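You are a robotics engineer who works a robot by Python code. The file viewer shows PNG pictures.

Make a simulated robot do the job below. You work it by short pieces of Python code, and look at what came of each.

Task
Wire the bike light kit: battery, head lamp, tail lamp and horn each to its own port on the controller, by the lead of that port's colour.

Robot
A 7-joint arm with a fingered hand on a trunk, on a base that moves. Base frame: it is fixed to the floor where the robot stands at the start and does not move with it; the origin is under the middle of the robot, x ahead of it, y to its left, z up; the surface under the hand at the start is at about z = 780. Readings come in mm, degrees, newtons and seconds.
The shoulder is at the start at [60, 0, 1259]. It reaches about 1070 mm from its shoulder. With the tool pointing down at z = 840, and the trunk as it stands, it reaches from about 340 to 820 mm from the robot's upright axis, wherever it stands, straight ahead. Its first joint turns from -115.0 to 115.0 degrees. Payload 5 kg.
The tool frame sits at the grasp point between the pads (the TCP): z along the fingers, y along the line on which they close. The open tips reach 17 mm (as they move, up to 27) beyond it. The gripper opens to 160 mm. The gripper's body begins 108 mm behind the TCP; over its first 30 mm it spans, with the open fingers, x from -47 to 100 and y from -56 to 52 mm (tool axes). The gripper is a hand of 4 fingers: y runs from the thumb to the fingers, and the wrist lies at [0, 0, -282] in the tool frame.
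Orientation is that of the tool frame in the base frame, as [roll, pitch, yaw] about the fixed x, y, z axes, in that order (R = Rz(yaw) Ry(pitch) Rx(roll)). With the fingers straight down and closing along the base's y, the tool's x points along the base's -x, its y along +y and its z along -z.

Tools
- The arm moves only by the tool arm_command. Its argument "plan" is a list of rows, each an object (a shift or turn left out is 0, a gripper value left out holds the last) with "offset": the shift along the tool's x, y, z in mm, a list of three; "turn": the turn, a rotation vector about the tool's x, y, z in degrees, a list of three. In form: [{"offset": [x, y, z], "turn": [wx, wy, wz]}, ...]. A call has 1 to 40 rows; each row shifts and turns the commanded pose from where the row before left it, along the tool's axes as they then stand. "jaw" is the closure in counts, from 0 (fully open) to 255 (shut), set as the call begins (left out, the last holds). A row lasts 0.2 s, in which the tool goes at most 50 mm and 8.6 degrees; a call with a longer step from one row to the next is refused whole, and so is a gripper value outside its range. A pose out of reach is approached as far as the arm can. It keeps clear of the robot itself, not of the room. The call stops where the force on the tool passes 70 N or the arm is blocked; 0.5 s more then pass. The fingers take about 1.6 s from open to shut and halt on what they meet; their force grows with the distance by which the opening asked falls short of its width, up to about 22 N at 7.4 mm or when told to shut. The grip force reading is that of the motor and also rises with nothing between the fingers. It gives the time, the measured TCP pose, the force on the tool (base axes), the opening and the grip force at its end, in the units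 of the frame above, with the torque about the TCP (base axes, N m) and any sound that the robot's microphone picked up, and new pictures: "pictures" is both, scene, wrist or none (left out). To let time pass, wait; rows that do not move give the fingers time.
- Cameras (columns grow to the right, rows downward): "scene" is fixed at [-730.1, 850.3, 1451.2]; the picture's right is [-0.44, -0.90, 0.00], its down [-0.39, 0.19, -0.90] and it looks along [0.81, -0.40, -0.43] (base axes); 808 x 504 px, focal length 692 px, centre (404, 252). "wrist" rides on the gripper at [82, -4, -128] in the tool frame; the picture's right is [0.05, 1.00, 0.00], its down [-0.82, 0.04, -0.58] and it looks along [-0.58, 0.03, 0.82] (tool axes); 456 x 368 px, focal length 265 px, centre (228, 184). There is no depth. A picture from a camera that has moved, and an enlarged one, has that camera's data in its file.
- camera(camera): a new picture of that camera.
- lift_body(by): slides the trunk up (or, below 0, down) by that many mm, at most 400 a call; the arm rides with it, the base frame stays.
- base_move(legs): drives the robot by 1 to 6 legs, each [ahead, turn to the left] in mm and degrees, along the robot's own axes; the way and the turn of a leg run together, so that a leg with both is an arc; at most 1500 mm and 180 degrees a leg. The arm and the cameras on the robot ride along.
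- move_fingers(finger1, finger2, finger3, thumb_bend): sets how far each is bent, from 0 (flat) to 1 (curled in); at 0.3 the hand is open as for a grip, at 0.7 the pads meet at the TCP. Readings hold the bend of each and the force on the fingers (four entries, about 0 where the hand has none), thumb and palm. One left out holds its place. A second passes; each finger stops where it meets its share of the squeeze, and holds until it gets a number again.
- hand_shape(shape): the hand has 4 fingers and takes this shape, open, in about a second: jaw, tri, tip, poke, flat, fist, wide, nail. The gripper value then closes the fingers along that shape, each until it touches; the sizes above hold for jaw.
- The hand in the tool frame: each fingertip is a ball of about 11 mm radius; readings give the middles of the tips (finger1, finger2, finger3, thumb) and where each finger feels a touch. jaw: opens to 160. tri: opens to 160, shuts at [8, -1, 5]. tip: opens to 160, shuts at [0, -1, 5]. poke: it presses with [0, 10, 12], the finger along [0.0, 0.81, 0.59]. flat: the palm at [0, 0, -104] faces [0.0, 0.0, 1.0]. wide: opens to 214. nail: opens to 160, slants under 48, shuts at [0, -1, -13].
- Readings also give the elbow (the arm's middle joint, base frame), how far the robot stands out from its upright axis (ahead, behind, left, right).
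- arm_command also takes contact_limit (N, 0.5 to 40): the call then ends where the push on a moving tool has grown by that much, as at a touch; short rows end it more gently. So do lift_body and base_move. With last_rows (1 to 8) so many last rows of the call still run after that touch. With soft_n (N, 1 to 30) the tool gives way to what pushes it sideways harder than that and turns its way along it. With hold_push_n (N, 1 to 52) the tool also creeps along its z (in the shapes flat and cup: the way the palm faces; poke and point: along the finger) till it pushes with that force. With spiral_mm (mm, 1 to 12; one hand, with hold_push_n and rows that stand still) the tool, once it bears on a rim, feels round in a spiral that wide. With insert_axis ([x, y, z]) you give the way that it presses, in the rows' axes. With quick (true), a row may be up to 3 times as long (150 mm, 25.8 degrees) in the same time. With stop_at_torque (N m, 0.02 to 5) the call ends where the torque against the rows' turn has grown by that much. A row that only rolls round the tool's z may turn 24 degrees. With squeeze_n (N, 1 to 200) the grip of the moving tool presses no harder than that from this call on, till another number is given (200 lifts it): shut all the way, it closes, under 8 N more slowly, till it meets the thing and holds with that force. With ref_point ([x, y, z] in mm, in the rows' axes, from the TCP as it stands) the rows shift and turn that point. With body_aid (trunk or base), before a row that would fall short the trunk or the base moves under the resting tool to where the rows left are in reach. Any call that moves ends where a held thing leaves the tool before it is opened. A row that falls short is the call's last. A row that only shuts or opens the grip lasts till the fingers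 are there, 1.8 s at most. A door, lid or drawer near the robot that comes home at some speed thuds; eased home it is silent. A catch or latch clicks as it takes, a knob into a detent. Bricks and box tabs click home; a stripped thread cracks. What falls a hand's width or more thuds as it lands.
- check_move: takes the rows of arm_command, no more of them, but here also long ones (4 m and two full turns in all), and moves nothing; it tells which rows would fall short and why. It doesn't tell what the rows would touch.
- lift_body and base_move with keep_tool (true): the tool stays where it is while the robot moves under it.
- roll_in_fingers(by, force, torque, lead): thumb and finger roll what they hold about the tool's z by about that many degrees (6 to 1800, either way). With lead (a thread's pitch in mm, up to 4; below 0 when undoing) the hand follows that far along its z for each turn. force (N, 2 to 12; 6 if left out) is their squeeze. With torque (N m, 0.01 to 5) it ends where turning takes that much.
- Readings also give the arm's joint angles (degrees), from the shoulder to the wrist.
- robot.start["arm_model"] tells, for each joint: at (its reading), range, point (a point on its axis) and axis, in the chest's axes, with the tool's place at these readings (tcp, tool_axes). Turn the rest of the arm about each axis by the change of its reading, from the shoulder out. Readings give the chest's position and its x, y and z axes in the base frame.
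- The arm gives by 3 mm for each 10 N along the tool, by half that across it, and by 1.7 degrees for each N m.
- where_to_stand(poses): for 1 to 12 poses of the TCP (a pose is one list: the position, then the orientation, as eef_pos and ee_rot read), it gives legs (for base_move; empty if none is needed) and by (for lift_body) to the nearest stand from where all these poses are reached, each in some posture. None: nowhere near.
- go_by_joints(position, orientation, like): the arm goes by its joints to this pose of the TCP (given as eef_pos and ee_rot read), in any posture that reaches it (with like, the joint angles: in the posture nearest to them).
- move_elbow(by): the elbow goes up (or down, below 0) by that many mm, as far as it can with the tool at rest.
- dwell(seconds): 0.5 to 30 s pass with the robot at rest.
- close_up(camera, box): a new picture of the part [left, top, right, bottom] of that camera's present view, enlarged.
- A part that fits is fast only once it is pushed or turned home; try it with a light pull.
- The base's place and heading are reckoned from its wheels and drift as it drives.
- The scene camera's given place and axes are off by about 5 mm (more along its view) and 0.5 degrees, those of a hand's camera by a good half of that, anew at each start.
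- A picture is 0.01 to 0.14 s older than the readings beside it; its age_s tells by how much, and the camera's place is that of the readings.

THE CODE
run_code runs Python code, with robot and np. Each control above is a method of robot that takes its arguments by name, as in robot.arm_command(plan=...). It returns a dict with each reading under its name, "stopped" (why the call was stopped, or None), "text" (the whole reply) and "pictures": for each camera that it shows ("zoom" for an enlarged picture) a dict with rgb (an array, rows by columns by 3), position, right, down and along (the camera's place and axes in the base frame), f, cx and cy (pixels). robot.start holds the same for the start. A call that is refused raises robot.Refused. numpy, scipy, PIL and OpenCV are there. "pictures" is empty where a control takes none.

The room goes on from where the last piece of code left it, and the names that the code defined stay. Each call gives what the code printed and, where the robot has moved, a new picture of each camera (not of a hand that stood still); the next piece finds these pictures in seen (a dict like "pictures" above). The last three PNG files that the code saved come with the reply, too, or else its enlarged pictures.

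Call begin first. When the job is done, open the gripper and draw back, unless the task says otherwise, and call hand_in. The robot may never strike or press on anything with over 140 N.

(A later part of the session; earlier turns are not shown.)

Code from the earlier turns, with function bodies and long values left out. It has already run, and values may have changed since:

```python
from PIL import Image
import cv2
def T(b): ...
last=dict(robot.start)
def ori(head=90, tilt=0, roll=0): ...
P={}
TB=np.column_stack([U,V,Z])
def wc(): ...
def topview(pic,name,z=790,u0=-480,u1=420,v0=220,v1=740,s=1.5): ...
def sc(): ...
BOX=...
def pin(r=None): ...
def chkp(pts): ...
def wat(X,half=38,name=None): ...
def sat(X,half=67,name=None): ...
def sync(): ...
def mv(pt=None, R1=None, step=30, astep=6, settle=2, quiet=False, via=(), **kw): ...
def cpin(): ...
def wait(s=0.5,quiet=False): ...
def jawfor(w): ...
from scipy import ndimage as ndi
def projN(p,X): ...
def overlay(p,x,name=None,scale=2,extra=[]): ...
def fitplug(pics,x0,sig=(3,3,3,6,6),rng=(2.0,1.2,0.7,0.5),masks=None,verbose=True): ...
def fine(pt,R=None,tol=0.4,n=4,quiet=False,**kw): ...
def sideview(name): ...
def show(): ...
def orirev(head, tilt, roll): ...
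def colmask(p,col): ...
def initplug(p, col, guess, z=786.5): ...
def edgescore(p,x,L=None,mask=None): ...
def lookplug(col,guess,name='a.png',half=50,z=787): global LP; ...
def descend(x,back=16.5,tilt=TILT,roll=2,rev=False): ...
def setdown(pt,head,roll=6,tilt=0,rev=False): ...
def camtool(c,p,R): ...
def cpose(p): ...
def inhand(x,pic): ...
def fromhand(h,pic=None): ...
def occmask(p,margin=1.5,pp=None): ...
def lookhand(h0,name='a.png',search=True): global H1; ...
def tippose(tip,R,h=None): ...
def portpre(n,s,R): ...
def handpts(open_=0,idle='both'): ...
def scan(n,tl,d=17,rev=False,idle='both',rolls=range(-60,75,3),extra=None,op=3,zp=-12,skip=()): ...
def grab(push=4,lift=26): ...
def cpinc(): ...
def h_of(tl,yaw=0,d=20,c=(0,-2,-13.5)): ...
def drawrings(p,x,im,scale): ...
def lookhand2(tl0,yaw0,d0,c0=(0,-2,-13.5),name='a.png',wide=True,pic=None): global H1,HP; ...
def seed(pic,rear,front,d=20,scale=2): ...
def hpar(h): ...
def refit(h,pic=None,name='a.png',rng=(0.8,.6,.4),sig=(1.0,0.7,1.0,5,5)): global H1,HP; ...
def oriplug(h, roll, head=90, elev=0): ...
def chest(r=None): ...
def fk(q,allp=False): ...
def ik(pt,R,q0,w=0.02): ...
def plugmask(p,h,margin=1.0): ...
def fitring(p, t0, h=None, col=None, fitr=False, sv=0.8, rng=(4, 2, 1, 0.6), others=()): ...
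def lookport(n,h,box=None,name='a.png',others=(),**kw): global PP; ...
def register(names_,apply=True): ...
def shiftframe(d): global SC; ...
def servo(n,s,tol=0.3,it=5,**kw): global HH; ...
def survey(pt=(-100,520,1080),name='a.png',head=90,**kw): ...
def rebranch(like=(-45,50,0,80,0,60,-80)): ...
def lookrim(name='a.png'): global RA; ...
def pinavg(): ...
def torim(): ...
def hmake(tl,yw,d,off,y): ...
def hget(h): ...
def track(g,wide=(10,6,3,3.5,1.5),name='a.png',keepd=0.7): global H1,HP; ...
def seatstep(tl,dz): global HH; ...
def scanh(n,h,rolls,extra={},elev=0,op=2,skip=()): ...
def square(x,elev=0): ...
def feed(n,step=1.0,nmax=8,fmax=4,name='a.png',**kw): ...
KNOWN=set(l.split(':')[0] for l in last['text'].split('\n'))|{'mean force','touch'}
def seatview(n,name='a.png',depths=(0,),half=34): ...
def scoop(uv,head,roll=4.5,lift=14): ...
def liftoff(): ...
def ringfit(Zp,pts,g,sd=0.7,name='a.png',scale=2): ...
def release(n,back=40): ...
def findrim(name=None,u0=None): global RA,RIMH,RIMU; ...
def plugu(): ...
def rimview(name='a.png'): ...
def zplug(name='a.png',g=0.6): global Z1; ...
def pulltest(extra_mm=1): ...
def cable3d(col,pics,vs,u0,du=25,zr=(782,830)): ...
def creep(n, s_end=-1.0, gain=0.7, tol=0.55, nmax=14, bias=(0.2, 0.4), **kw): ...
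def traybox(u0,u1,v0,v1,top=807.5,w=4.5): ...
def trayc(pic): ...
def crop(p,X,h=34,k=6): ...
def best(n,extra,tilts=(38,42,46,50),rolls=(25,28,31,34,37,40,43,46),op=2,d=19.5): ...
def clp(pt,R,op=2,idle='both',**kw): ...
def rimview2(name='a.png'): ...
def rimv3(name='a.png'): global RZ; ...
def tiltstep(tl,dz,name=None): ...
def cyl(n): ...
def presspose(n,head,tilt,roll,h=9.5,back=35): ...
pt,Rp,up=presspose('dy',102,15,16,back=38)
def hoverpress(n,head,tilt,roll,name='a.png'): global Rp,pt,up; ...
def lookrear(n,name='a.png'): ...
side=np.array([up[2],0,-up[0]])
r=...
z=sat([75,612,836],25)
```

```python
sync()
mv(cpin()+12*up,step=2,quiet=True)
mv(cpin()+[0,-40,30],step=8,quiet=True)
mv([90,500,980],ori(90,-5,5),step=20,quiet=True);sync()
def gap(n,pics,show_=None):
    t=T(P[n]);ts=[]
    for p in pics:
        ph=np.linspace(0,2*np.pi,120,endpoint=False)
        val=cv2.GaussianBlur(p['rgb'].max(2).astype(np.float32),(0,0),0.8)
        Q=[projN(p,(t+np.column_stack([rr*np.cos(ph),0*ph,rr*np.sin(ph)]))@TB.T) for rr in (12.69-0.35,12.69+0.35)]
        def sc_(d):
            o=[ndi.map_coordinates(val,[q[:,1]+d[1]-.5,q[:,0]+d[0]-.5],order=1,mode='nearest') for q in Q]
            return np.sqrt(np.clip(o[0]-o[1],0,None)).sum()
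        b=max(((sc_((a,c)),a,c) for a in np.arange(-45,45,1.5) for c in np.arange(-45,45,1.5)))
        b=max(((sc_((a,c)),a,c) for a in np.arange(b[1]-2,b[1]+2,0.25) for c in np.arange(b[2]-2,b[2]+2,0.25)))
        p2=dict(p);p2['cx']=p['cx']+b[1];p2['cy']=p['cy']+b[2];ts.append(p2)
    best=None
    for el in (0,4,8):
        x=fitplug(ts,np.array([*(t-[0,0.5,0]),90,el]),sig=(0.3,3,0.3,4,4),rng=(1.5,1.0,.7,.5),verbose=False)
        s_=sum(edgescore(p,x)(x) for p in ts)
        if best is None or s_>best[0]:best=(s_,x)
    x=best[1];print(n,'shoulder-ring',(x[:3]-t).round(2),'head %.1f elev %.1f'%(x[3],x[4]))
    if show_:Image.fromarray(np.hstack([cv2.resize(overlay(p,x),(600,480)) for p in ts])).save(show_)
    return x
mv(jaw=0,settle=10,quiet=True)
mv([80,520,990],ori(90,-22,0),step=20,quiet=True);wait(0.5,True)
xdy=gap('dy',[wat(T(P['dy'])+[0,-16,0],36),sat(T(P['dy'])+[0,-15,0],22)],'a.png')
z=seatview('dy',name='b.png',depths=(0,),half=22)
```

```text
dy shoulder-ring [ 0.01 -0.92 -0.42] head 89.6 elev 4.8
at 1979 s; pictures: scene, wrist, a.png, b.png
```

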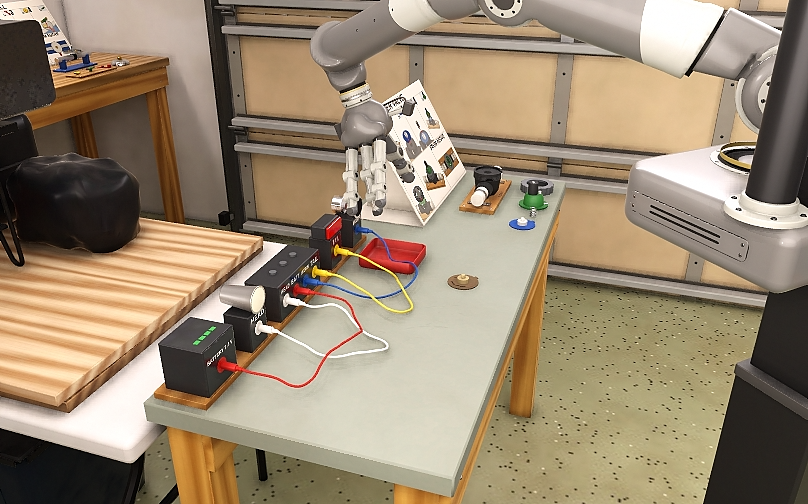

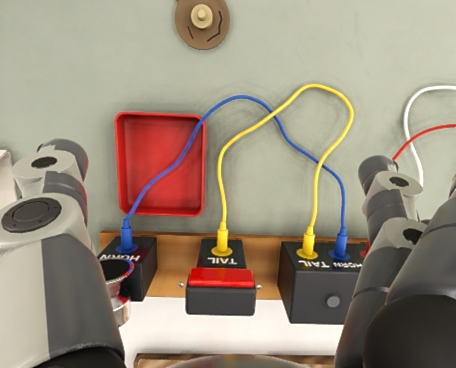

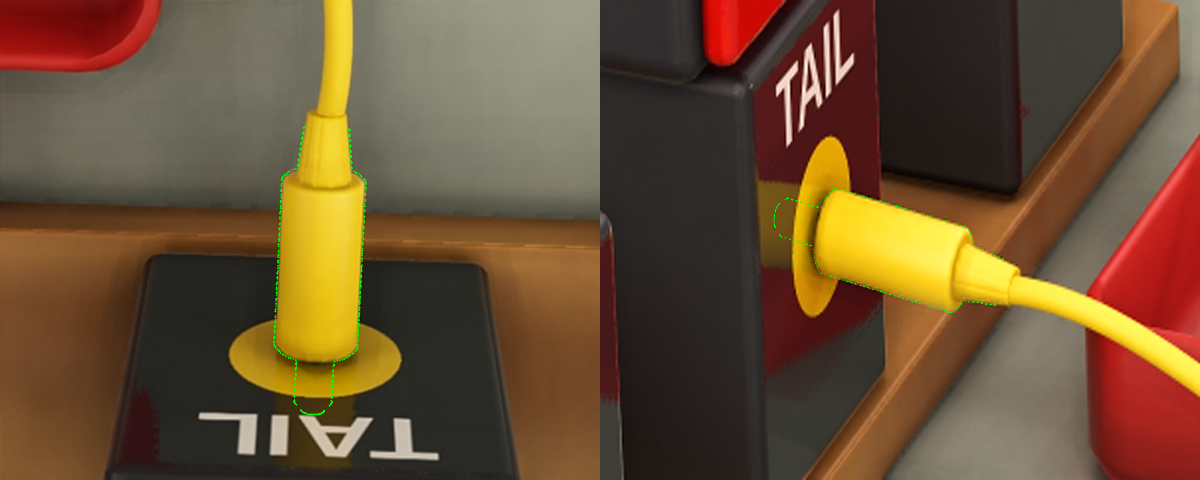

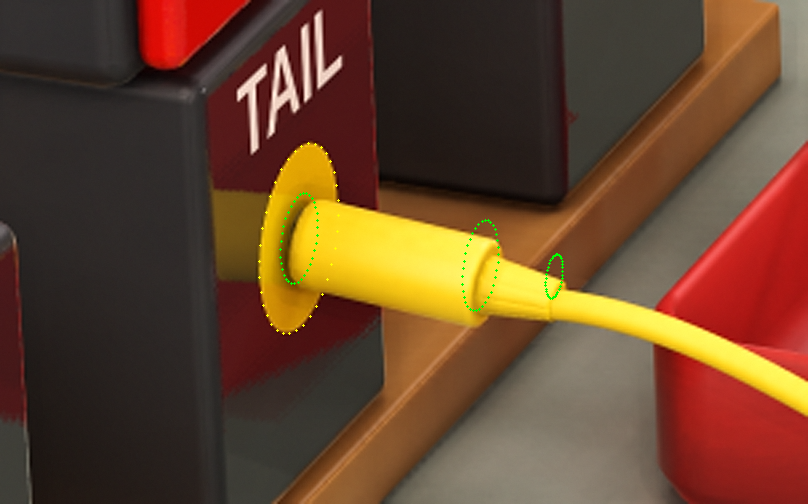

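```python
PIN=np.array([-0.5,-1.5,-13.0])
A=wc();topview(A,'a.png',z=807,u0=60,u1=260,v0=440,v1=660,s=3.5)
ex0={}
for m in ('cy','cb','db'):ex0.update(cyl(m))
for dv in (0,-15,-30):
    ex={**ex0,**traybox(103,210,481+dv,610+dv,top=807.2)};out=[]
    for tl in (25,32,40,48,55):
        for rl in (20,24,27,30,33,36):
            for dd in (16,19):
                R=ori(90,tl,rl);pt=T(P['dy'])+[0,-dd,0]
                c=min(clp(pt,R,2,'sq',extra=ex,skip=('tray',),top=1)[0],clp(pt,R,8,'rel',extra=ex,skip=('tray',),top=1)[0])
                out.append((c[0],tl,rl,dd,c))
    out.sort(reverse=True);print(dv,out[:4])
```

```text
0 [(-3.0, 40, 27, 16, (-3.0, 'tb', 'th')), (-3.5, 32, 30, 16, (-3.5, 'tb', 'th')), (-4.0, 25, 33, 16, (-4.0, 'tb', 'th')), (-4.3, 40, 27, 19, (-4.3, 'tb', 'th'))]
-15 [(1.0, 40, 30, 16, (1.0, 'tb', 'th')), (0.3, 32, 33, 19, (0.3, 'tb', 'th')), (0.1, 32, 33, 16, (0.1, 'tail', 'f3')), (-0.4, 40, 30, 19, (-0.4, 'tb', 'th'))]
-30 [(3.3, 40, 33, 19, (3.3, 'tb', 'th')), (2.5, 40, 33, 16, (2.5, 'tail', 'f3')), (2.5, 40, 30, 19, (2.5, 'ctl', 'f3')), (2.5, 40, 30, 16, (2.5, 'ctl', 'f3'))]
at 1979 s; pictures: a.png
```

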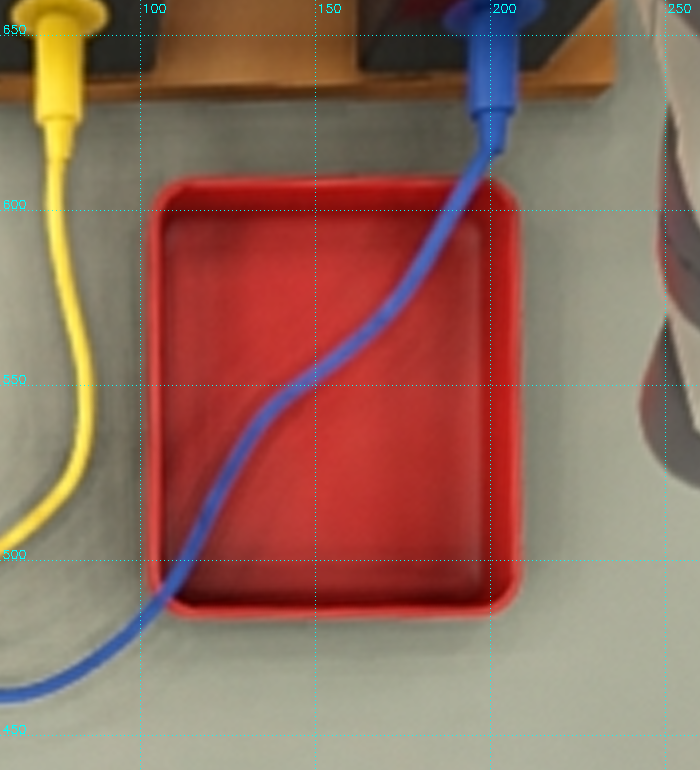

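```python
PIN=np.array([-0.5,-1.5,-13.5])
R=ori(180,0,10)
r=chkp([([130,480,960],ori(135,0,5)),([164,485,900],R),([164,485,805],R),([164,440,805],R)])
if 'every row' in r['text']:
    mv([164,485,900],R,via=[([130,480,960],ori(135,0,5))],jaw=jawfor(24),step=30,astep=6,quiet=True);sync()
    mv([164,485,835],R,step=20,quiet=True);show()
    e=np.array([164,485])-pin()[:2]
    r=mv(cpin()+[e[0],e[1],805-pin()[2]],step=4,contact_limit=2.5)
    z=sat([160,490,800],70);Image.fromarray(z['rgb']).save('a.png')
```

```text
6 every row is in reach

nail [[30.7, 124.1, -14.9], [-0.5, 22.2, -11.6], [-30.1, 125.0, -15.5], [0.0, -24.9, -14.8]] w 23.7 gf 0.1 [0.1, 0.0, 0.1, 0.1, 0.1, 0.1] None
t 1987.7 pin [163.47 485.84 802.64] err [ 1.19  1.27 -2.63] [ 0.1  -0.2   0.06] F [-0.5   0.07  0.2 ] w 23.7 gf 0.1 ff [0.0, 0.0, 0.0, 0.0, 0.0, 0.0]
at 1988 s; pictures: scene, wrist, a.png
```

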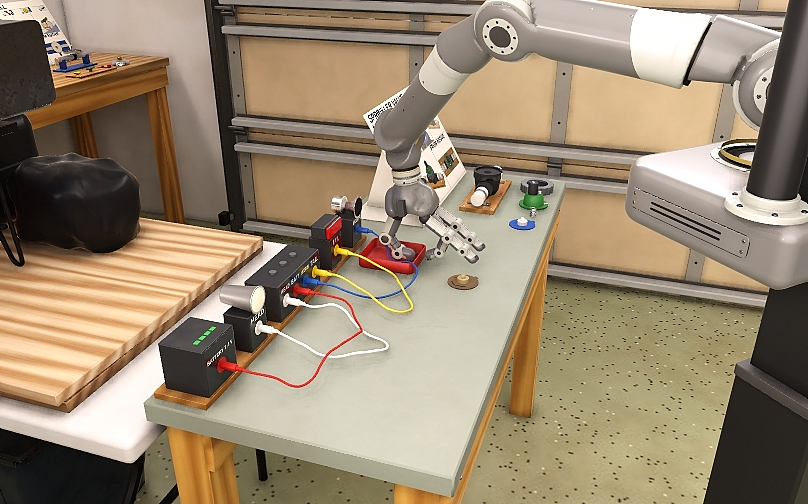

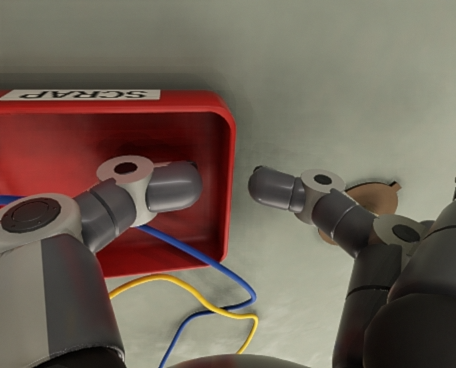

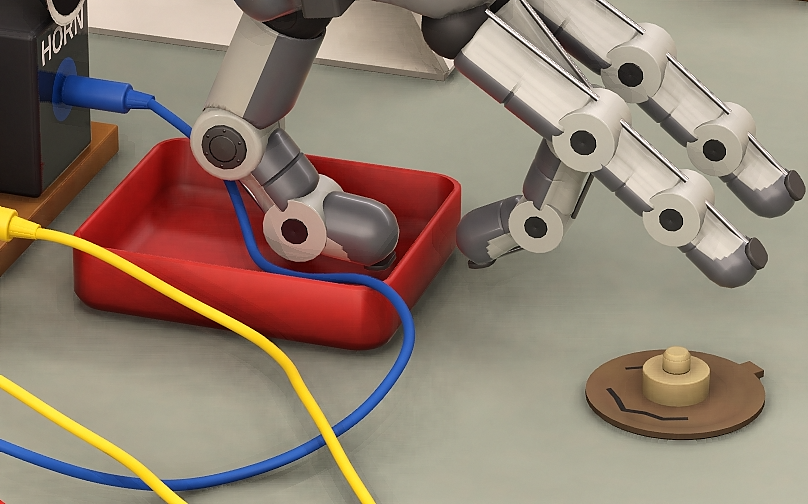

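```python
mv(cpin()+[-2,-44,0],step=3,contact_limit=4)
mv(cpin()+[0,6,0],step=3,quiet=True)
mv(cpin()+[0,0,70],step=12,quiet=True)
mv([100,480,980],ori(90,-15,0),via=[([130,460,950],ori(135,0,5))],step=25,astep=6,quiet=True);sync()
mv(jaw=0,settle=8,quiet=True)
A=wc();topview(A,'a.png',z=807,u0=40,u1=260,v0=420,v1=660,s=3.5)
```

```text
t 1991.3 pin [163.4  442.87 804.63] err [ 3.12  2.27 -0.63] [ 0.   -0.2   0.06] F [ 0.57 -0.28  0.2 ] w 23.8 gf 0.1 ff [0.0, 0.0, 0.0, 0.0, 0.1, 0.0]
at 2001 s; pictures: scene, wrist, a.png
```

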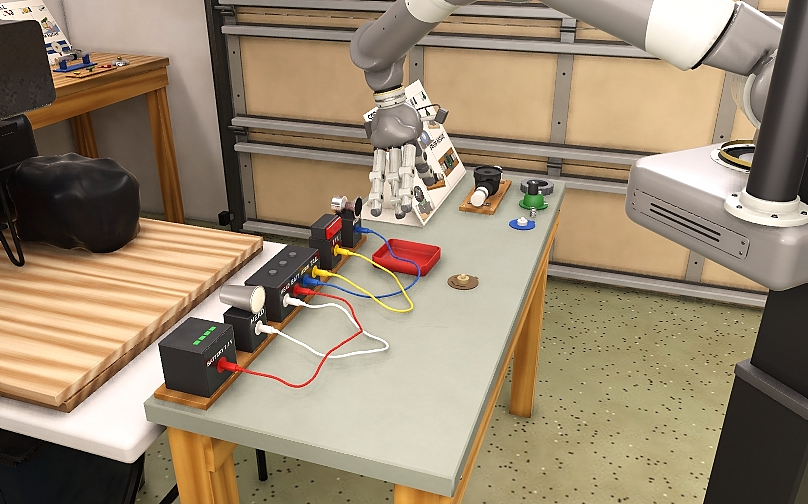

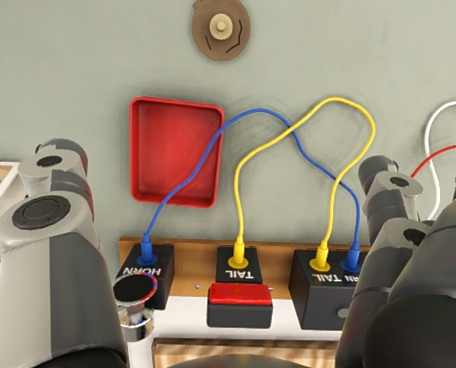

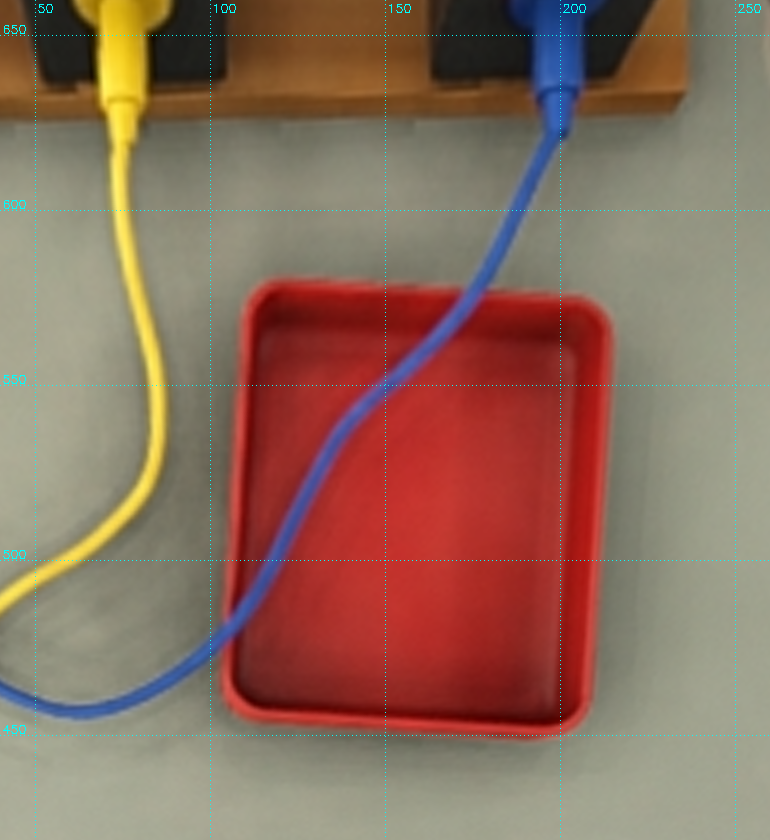

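```python
BOX['tray']=[103,215,449,581,780,807.5]
HH=hmake(40,0,19,0.3,-0.8);RI=oriplug(HH,32.5)
goal=portpre('dy',-9.0,RI)+[0,0,-0.5];zT=T(RI[:,2])
ex={**ex0,**traybox(108,215,450,580,top=807.2)}
for b_ in (0,5,10,20,40): print(b_,clp(goal-b_*zT,RI,7,'rel',extra=ex,skip=('tray',),top=3))
print(clp(goal,RI,2,'sq',extra=ex,skip=('tray',),top=4))
r=chkp([(goal-40*zT+[0,-20,60],RI),(goal-40*zT,RI),(goal,RI),(goal+[0,6,0],RI)])
if 'every row' in r['text']:
    mv(goal-40*zT+[0,-20,60],RI,jaw=jawfor(20),step=20,astep=5,quiet=True);sync()
    mv(goal-40*zT,RI,step=10,quiet=True)
    mv(goal-16*zT,RI,step=4,contact_limit=2.5,settle=3);show()
    e,t,x=lookport('dy',HH,sv=2.5,name='a.png')
    print('wanted',np.array([0,-9,0.5])+16*zT)
    z=sat([70,610,835],45);Image.fromarray(z['rgb']).save('b.png')
```

```text
0 [(2.4, 'tb', 'th'), (6.9, 'tail', 'th'), (7.0, 'tail', 'f2')]
5 [(2.9, 'tb', 'th'), (10.1, 'tail', 'th'), (10.2, 'tail', 'f2')]
10 [(4.5, 'tb', 'th'), (13.4, 'tail', 'f2'), (13.4, 'tail', 'th')]
20 [(8.2, 'tb', 'th'), (15.1, 'dbr', 'th'), (18.6, 'tl', 'th')]
40 [(15.5, 'tb', 'th'), (19.6, 'dbr', 'th'), (24.4, 'tl', 'th')]
[(3.5, 'tb', 'th'), (3.9, 'tail', 'f3'), (4.0, 'ctl', 'f3'), (6.8, 'cy2', 'f1')]
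6 every row is in reach

t 2009.2 pin [ 86.75 610.68 840.96] err [0.37 0.49 0.84] [0.12 0.09 0.21] F [-0.21  0.21 -0.4 ] w 20.4 gf 0.0 ff [0.1, 0.1, 0.0, 0.1, 0.0, 0.0]  
nail [[29.7, 123.7, -13.7], [-0.1, 20.9, -12.0], [-30.3, 119.6, -10.0], [0.2, -22.8, -13.7]] w 20.4 gf 0.0 [0.1, 0.1, 0.0, 0.1, 0.0, 0.0] None
ring [ 75.   640.01 830.32  12.69] n 18 tip [ 84.84 638.95 840.57] head 90.3 elev -0.1 ring-tip [ -9.84   1.06 -10.26]
wanted [-6.59  1.28 -9.84]
at 2009 s; pictures: scene, wrist, a.png, b.png
```

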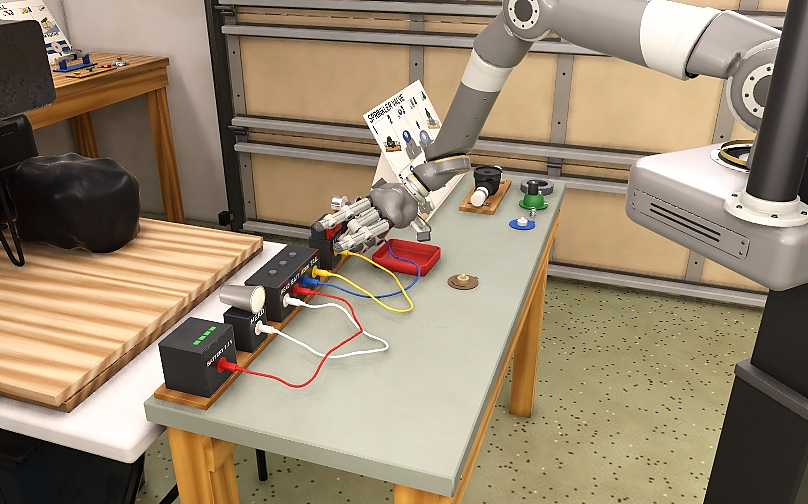

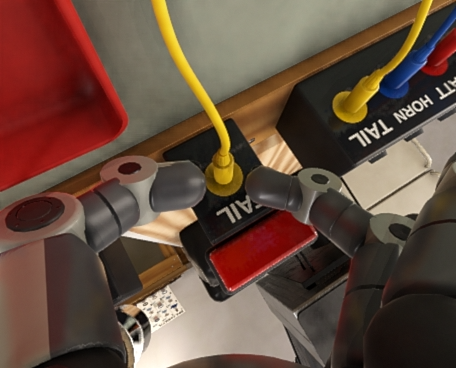

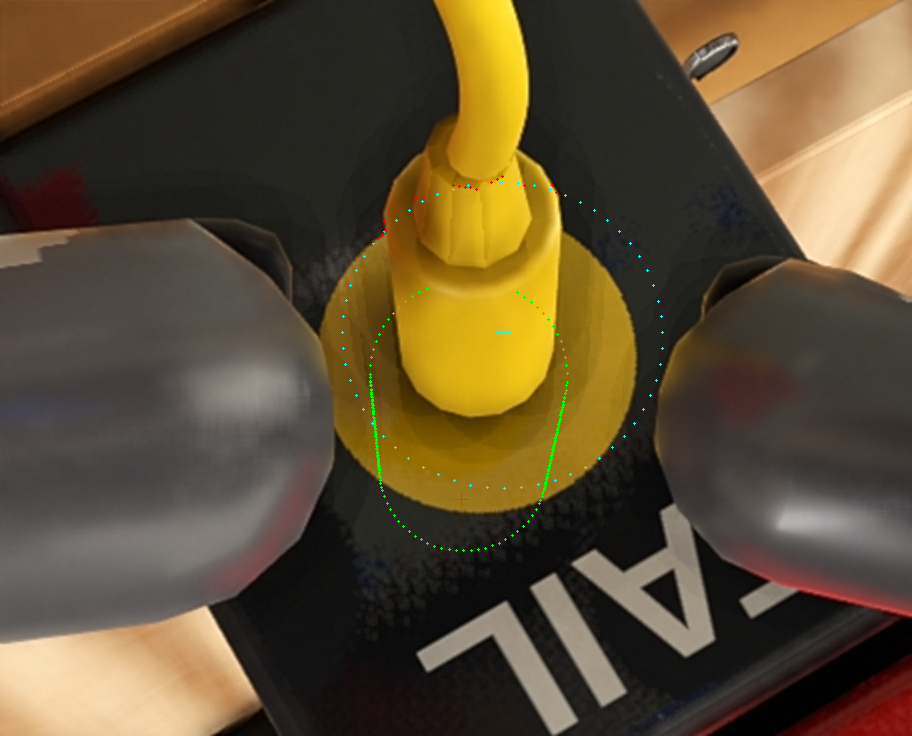

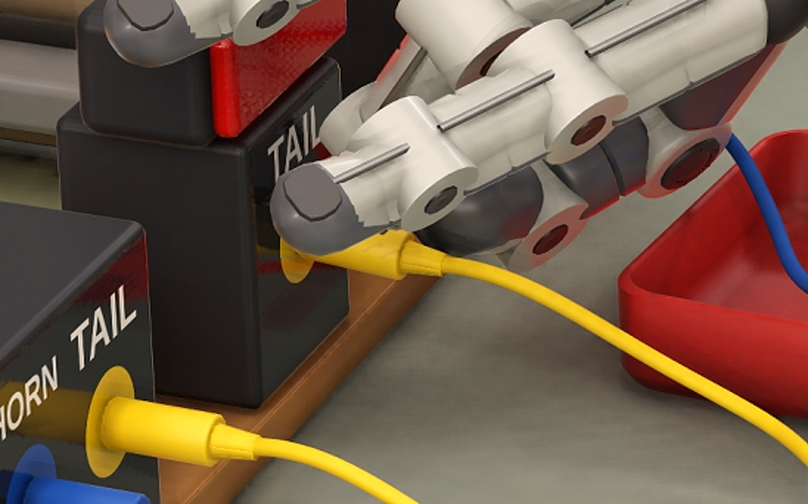

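```python
import inspect
print(pin(), cpin(), goal, zT)
```

```text
[ 86.75 610.68 840.96] [ 86.33 610.18 840.14] [ 79.75 620.47 829.8 ] [-0.41  0.64 -0.65]
at 2009 s; pictures: none, as the robot has not moved
```

```python
r=mv(goal-8*zT,step=2,contact_limit=2.5)
r=wait(0.5)
try: e,t,x=lookport('dy',HH,sv=2.5)
except Exception as ex: print(ex)
z=sat(T(P['dy'])+[0,-15,0],34);Image.fromarray(z['rgb']).save('b.png')
```

```text
t 2010.6 pin [ 84.   615.6  834.66] err [ 0.92  0.27 -0.29] [0.12 0.09 0.21] F [-0.15  0.71  0.  ] w 20.4 gf 0.0 ff [0.1, 0.0, 0.0, 0.1, 0.0, 0.1]  
t 2011.1 pin [ 84.1  615.56 834.66] err [ 0.99  0.2  -0.29] [-0.03  0.25  0.26] F [ 0.14  0.14 -0.2 ] w 20.4 gf 0.1 ff [0.0, 0.0, 0.0, 0.1, 0.0, 0.0]  
ring [ 78.39 638.47 832.99  12.69] n 51 tip [ 83.46 644.8  836.78] head 90.1 elev 0.1 ring-tip [-5.07 -6.33 -3.79]
at 2011 s; pictures: scene, wrist, a.png, b.png
```

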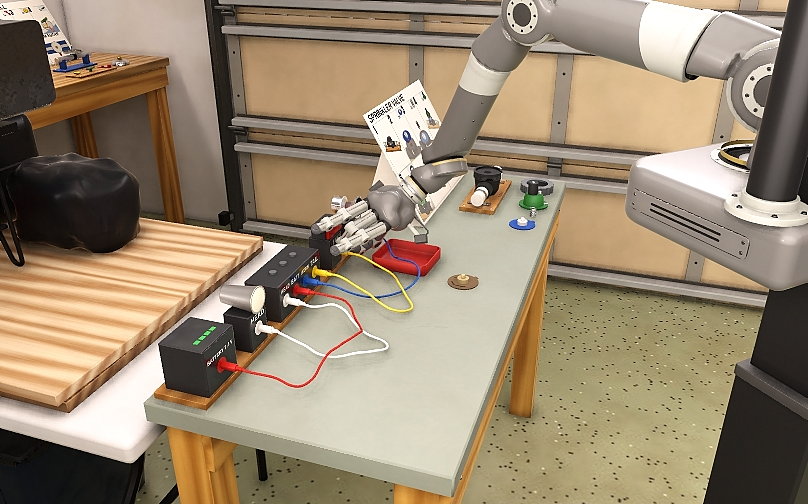

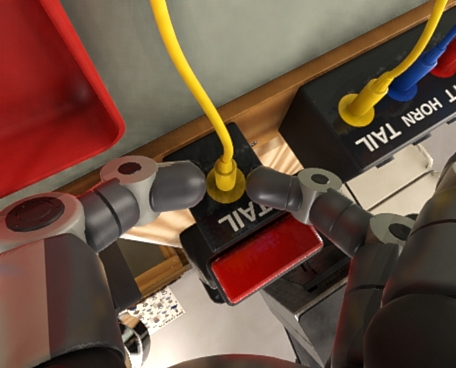

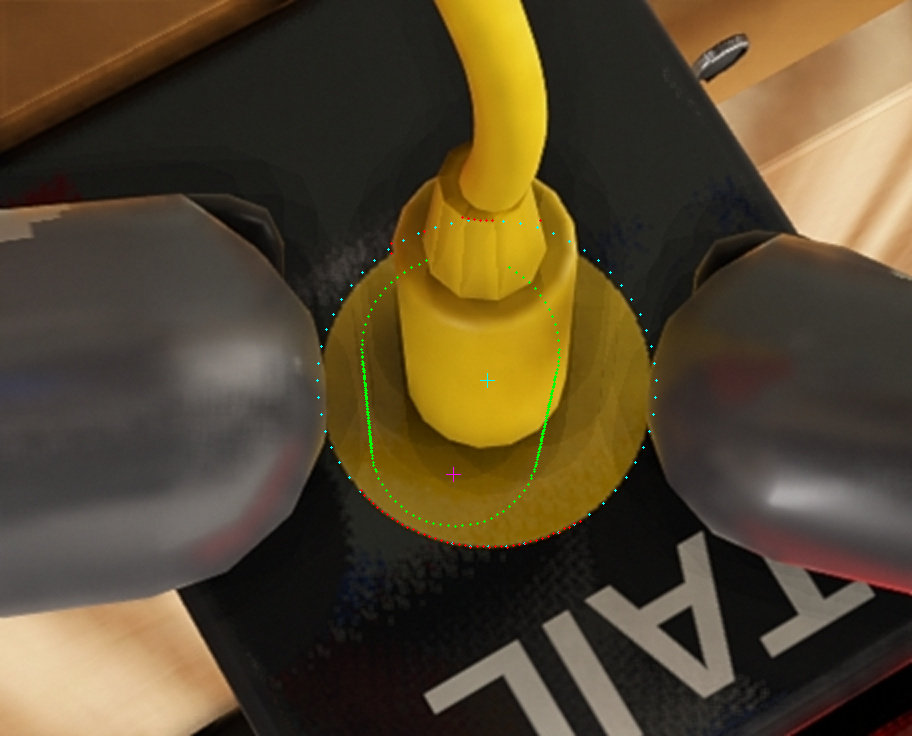

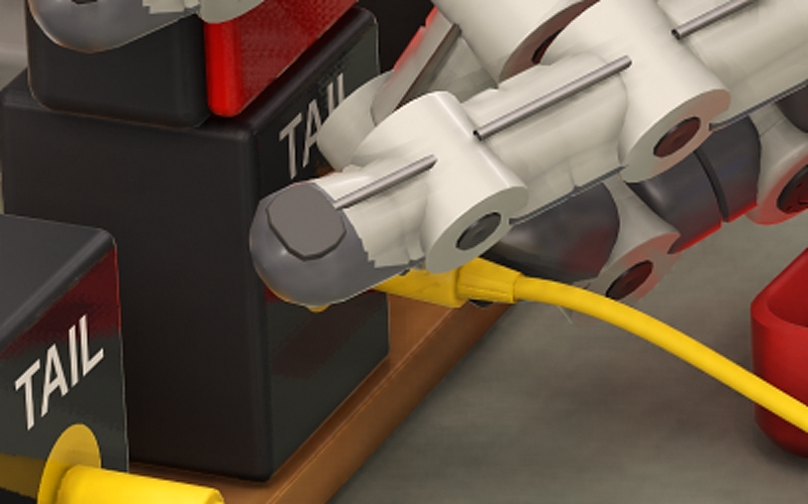

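```python
r=mv(goal-1.0*zT+[-0.5,-0.5,0.3],step=1.5,contact_limit=2.5)
r=wait(0.5)
e,t,x=lookport('dy',HH,sv=2.5)
z=sat(T(P['dy'])+[0,-15,0],34);Image.fromarray(z['rgb']).save('b.png')
print(T(RI[:,0]),T(RI[:,1]),zT)
```

```text
t 2012.7 pin [ 81.43 620.13 830.26] err [ 1.7   0.76 -0.46] [-0.03  0.25  0.26] F [-0.08  0.49  0.6 ] w 20.4 gf 0.1 ff [0.1, 0.0, 0.0, 0.0, 0.0, 0.0]  
t 2013.2 pin [ 81.5  620.2  830.36] err [ 1.77  0.84 -0.36] [-0.03  0.25  0.26] F [ 0.14  0.28 -0.4 ] w 20.4 gf 0.0 ff [0.0, 0.1, 0.0, 0.0, 0.0, 0.0]  
ring [ 77.24 640.54 831.05  12.69] n 58 tip [ 79.28 648.09 831.35] head 90.2 elev 0.0 ring-tip [-2.04 -7.54 -0.3 ]
[-0.35 -0.77 -0.54] [-0.84 -0.    0.54] [-0.41  0.64 -0.65]
at 2013 s; pictures: scene, wrist, a.png, b.png
```

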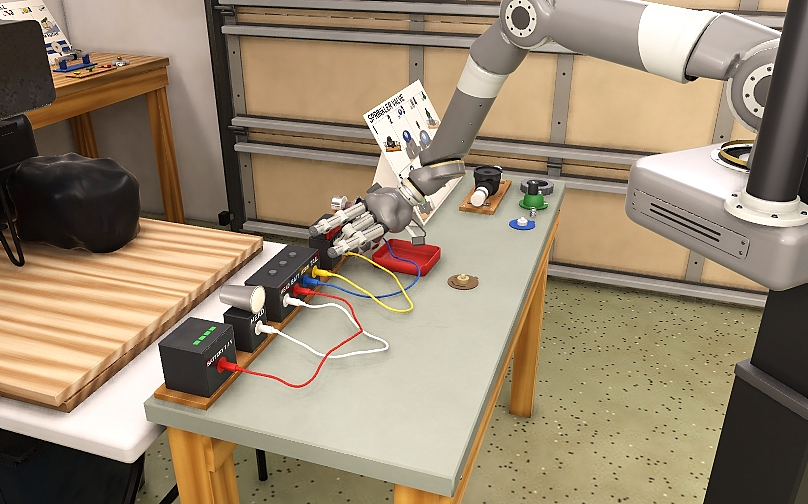

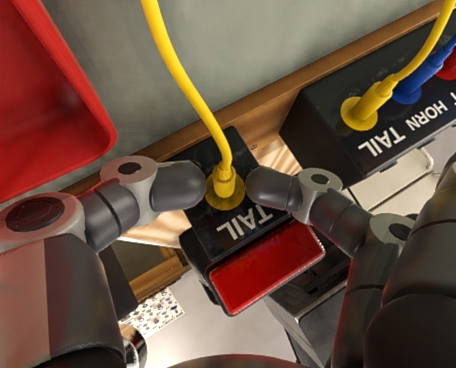

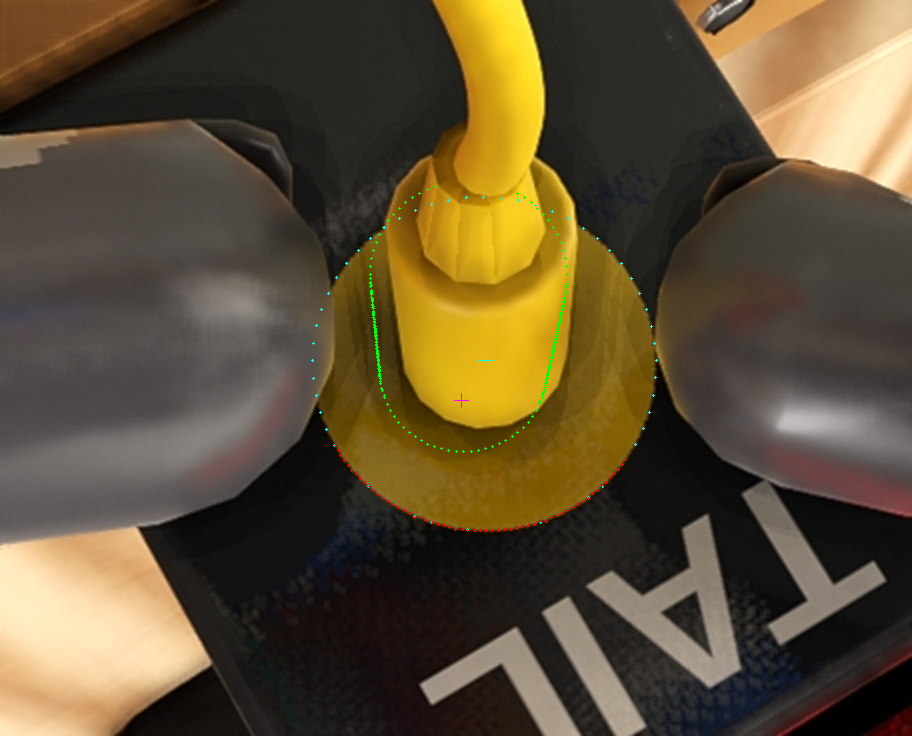

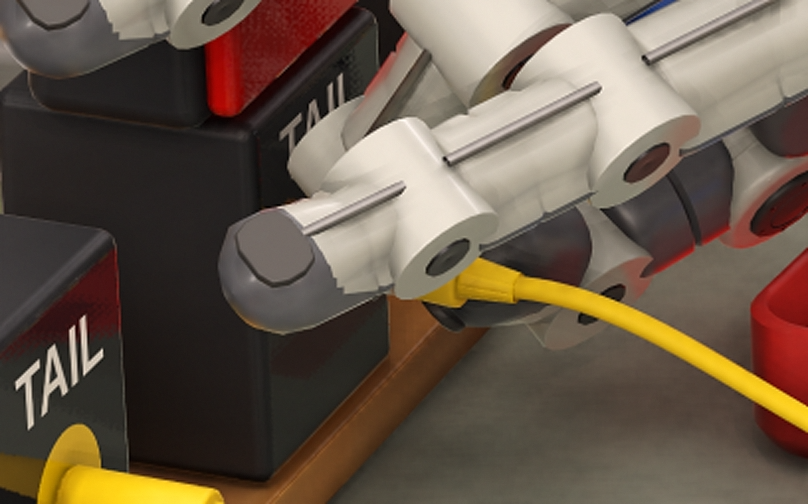

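```python
r=mv(cpin()+[-1.7,0.5,-1.7],step=1,contact_limit=2.5)
r=wait(0.5)
e,t,x=lookport('dy',HH,sv=2.5)
z=sat(T(P['dy'])+[0,-15,0],34);Image.fromarray(z['rgb']).save('b.png')
```

```text
t 2014.7 pin [ 79.67 620.04 829.76] err [1.64 0.17 0.74] [-0.03  0.25  0.26] F [0.28 0.   0.9 ] w 20.4 gf 0.1 ff [0.0, 0.0, 0.1, 0.1, 0.0, 0.0]  
t 2015.2 pin [ 79.6  620.11 829.76] err [1.57 0.24 0.74] [-0.03  0.25  0.26] F [-0.27 -0.85  0.1 ] w 20.4 gf 0.1 ff [0.0, 0.0, 0.1, 0.1, 0.0, 0.1]  
ring [ 79.14 642.35 832.64  12.69] n 68 tip [ 79.19 649.78 831.29] head 90.3 elev 0.1 ring-tip [-0.06 -7.43  1.35]
at 2015 s; pictures: scene, wrist, a.png, b.png
```

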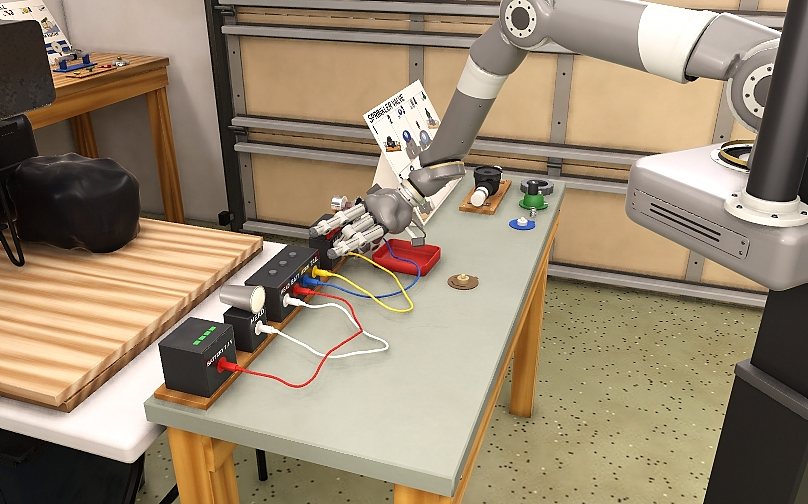

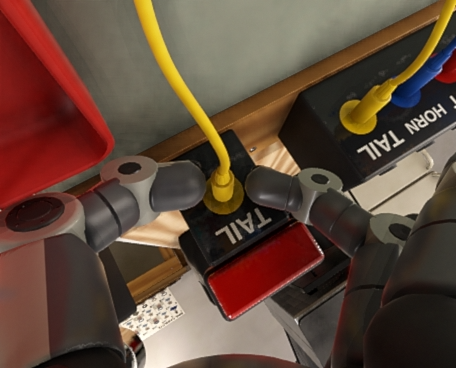

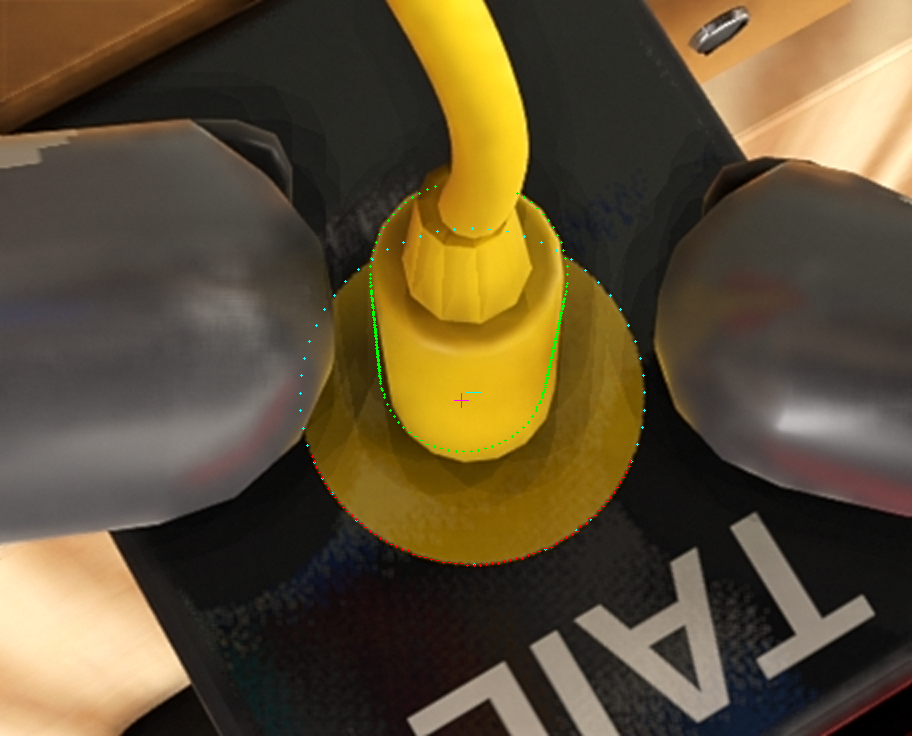

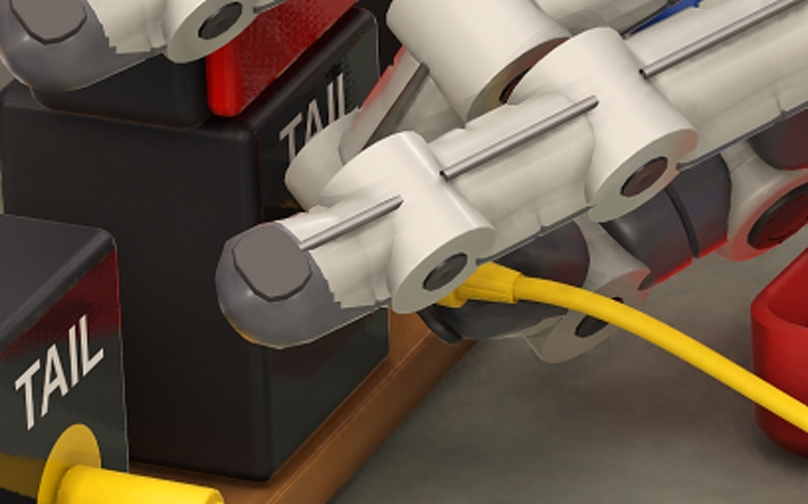

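```python
r=mv(jaw=255,squeeze_n=6,settle=8);print(T(r['mean force']))
r=mv(squeeze_n=200,settle=5);print(T(r['mean force']))
e,t,x=lookport('dy',HH,sv=2.5)
z=sat(T(P['dy'])+[0,-15,0],34);Image.fromarray(z['rgb']).save('b.png')
```

```text
t 2018.0 pin [ 79.81 620.04 829.86] err [1.78 0.17 0.84] [-0.03  0.25  0.26] F [ 1.06 -0.2  -0.3 ] w 7.3 gf 6.4 ff [0.0, 4.7, 0.0, 0.1, 5.2, 0.0]  {'touch': [None, [-0.6, 5.2, -10.4], None, [1.2, -6.7, -12.6]]}
[ 0.28 -0.18  0.16]
t 2019.3 pin [ 79.52 620.32 829.76] err [1.49 0.45 0.74] [-0.03  0.25  0.26] F [-0.08  1.2   0.8 ] w 5.6 gf 22.2 ff [0.0, 18.8, 0.1, 0.0, 18.9, 0.1]  {'touch': [None, [0.4, 4.8, -11.5], None, [0.7, -7.0, -14.6]]}
[0.13 0.69 0.31]
ring [ 79.2  641.82 832.66  12.69] n 55 tip [ 79.1  650.05 831.26] head 90.3 elev 0.0 ring-tip [ 0.1  -8.23  1.39]
at 2019 s; pictures: scene, wrist, a.png, b.png
```

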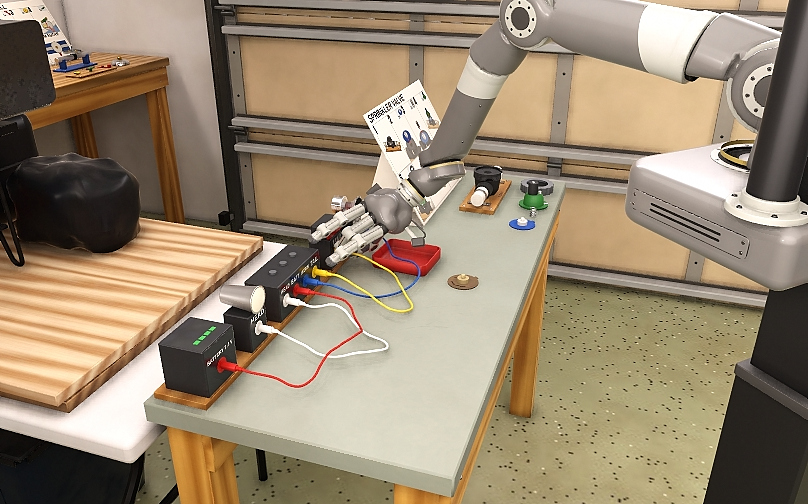

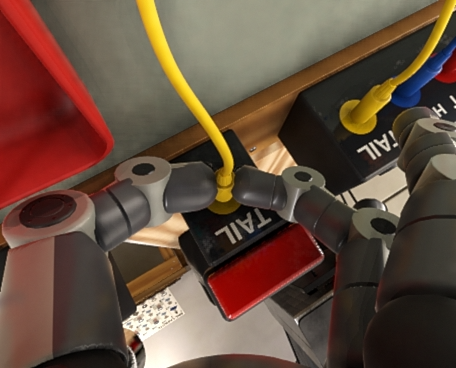

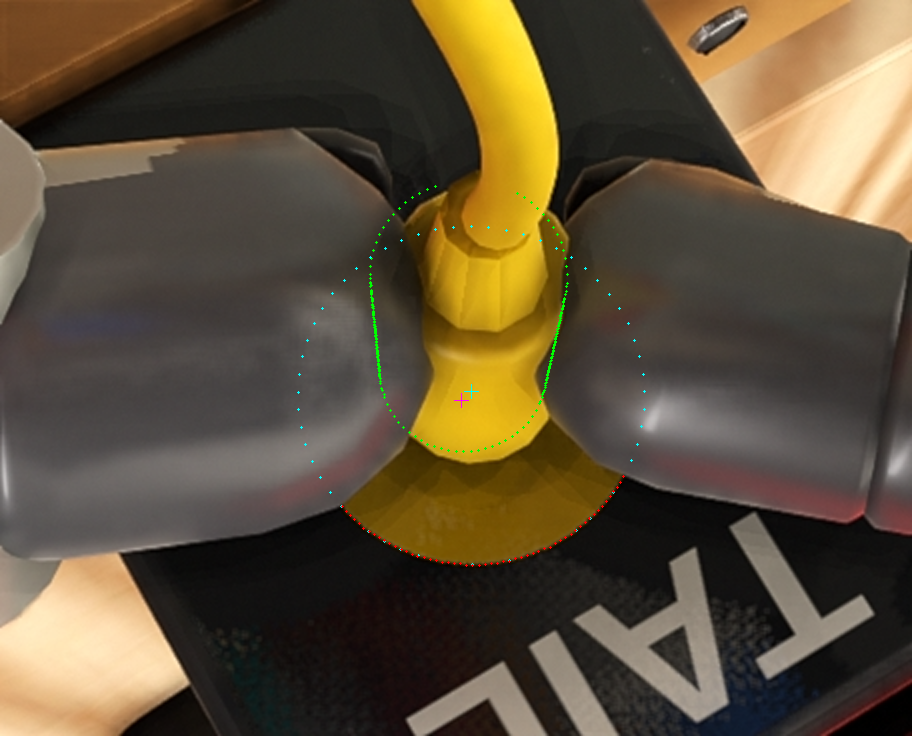

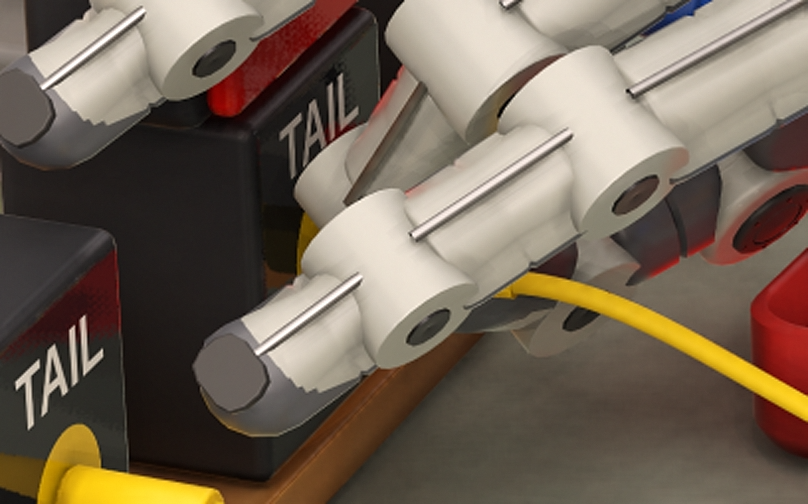

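```python
r=mv(cpin()+[0.8,0,0.8],step=0.5,settle=3);print(T(r['mean force']))
e,t,x=lookport('dy',HH,sv=2.5)
feed('dy',step=1.0,nmax=9,fmax=10.5)
z=sat(T(P['dy'])+[0,-15,0],34);Image.fromarray(z['rgb']).save('b.png')
```

```text
t 2020.6 pin [ 78.72 619.65 828.87] err [-0.08 -0.19 -0.96] [0.08 0.01 0.26] F [-1.57  1.4   0.8 ] w 5.2 gf 21.7 ff [0.0, 20.2, 0.0, 0.0, 18.1, 0.0]  {'touch': [None, [-0.2, 4.4, -10.9], None, [1.1, -7.4, -14.6]]}
[-1.81  0.72  0.33]
ring [ 78.22 641.1  832.    12.69] n 52 tip [ 79.05 648.78 831.06] head 90.3 elev 0.1 ring-tip [-0.83 -7.68  0.94]
ring [ 78.23 641.21 831.99  12.69] n 53 tip [ 78.99 648.93 830.95] head 90.3 elev 0.1 ring-tip [-0.76 -7.72  1.04]
   F [-1.48 -0.14  0.63] ff [0.0, 19.9, 0.0, 0.0, 18.6, 0.0] w 5.2 [None, [-0.2, 4.8, -11.6], None, [0.9, -7.0, -13.5]] []
ring [ 78.28 640.97 831.95  12.69] n 52 tip [ 79.04 649.11 831.11] head 90.3 elev 0.0 ring-tip [-0.77 -8.14  0.84]
   F [-1.45 -2.41 -0.51] ff [0.0, 19.9, 0.0, 0.1, 18.7, 0.1] w 5.2 [None, [0.3, 5.1, -11.1], None, [0.6, -6.3, -14.1]] []
ring [ 78.21 641.2  832.03  12.69] n 51 tip [ 78.73 649.55 831.26] head 90.2 elev -0.0 ring-tip [-0.52 -8.34  0.77]
   F [-0.71 -3.87 -0.36] ff [0.0, 19.5, 0.1, 0.1, 19.3, 0.0] w 5.3 [None, [-0.4, 5.8, -10.8], None, [1.2, -7.5, -13.8]] []
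ring [ 78.26 641.19 832.07  12.69] n 51 tip [ 78.91 649.81 831.32] head 90.2 elev -0.0 ring-tip [-0.64 -8.61  0.75]
   F [-1.46 -6.6  -0.26] ff [0.0, 20.2, 0.0, 0.1, 19.2, 0.0] w 5.6 [None, [0.0, 5.1, -11.7], None, [1.3, -7.3, -14.2]] []
ring [ 78.16 641.48 832.44  12.69] n 50 tip [ 78.72 650.71 831.67] head 90.1 elev 0.0 ring-tip [-0.57 -9.23  0.77]
   F [-1.14 -7.85  0.23] ff [0.0, 20.0, 0.0, 0.0, 19.2, 0.1] w 5.7 [None, [-0.1, 5.5, -11.0], None, [0.6, -6.9, -14.2]] []
ring [ 78.14 641.14 832.55  12.69] n 49 tip [ 78.68 651.07 831.77] head 90.1 elev 0.0 ring-tip [-0.53 -9.93  0.78]
   F [-1.01 -8.3   0.33] ff [0.0, 20.3, 0.0, 0.0, 19.5, 0.0] w 5.6 [None, [-0.3, 5.1, -11.8], None, [1.1, -7.0, -13.5]] []
ring [ 77.94 641.04 830.7   12.69] n 48 tip [ 78.62 651.32 829.98] head 90.3 elev -0.1 ring-tip [ -0.69 -10.28   0.71]
   F [ -2.89 -12.18   0.91] ff [0.0, 23.1, 0.1, 0.1, 20.3, 0.1] w 6.1 [None, [0.0, 4.8, -11.1], None, [0.4, -7.2, -13.6]] []
at 2030 s; pictures: scene, wrist, a.png, b.png
```

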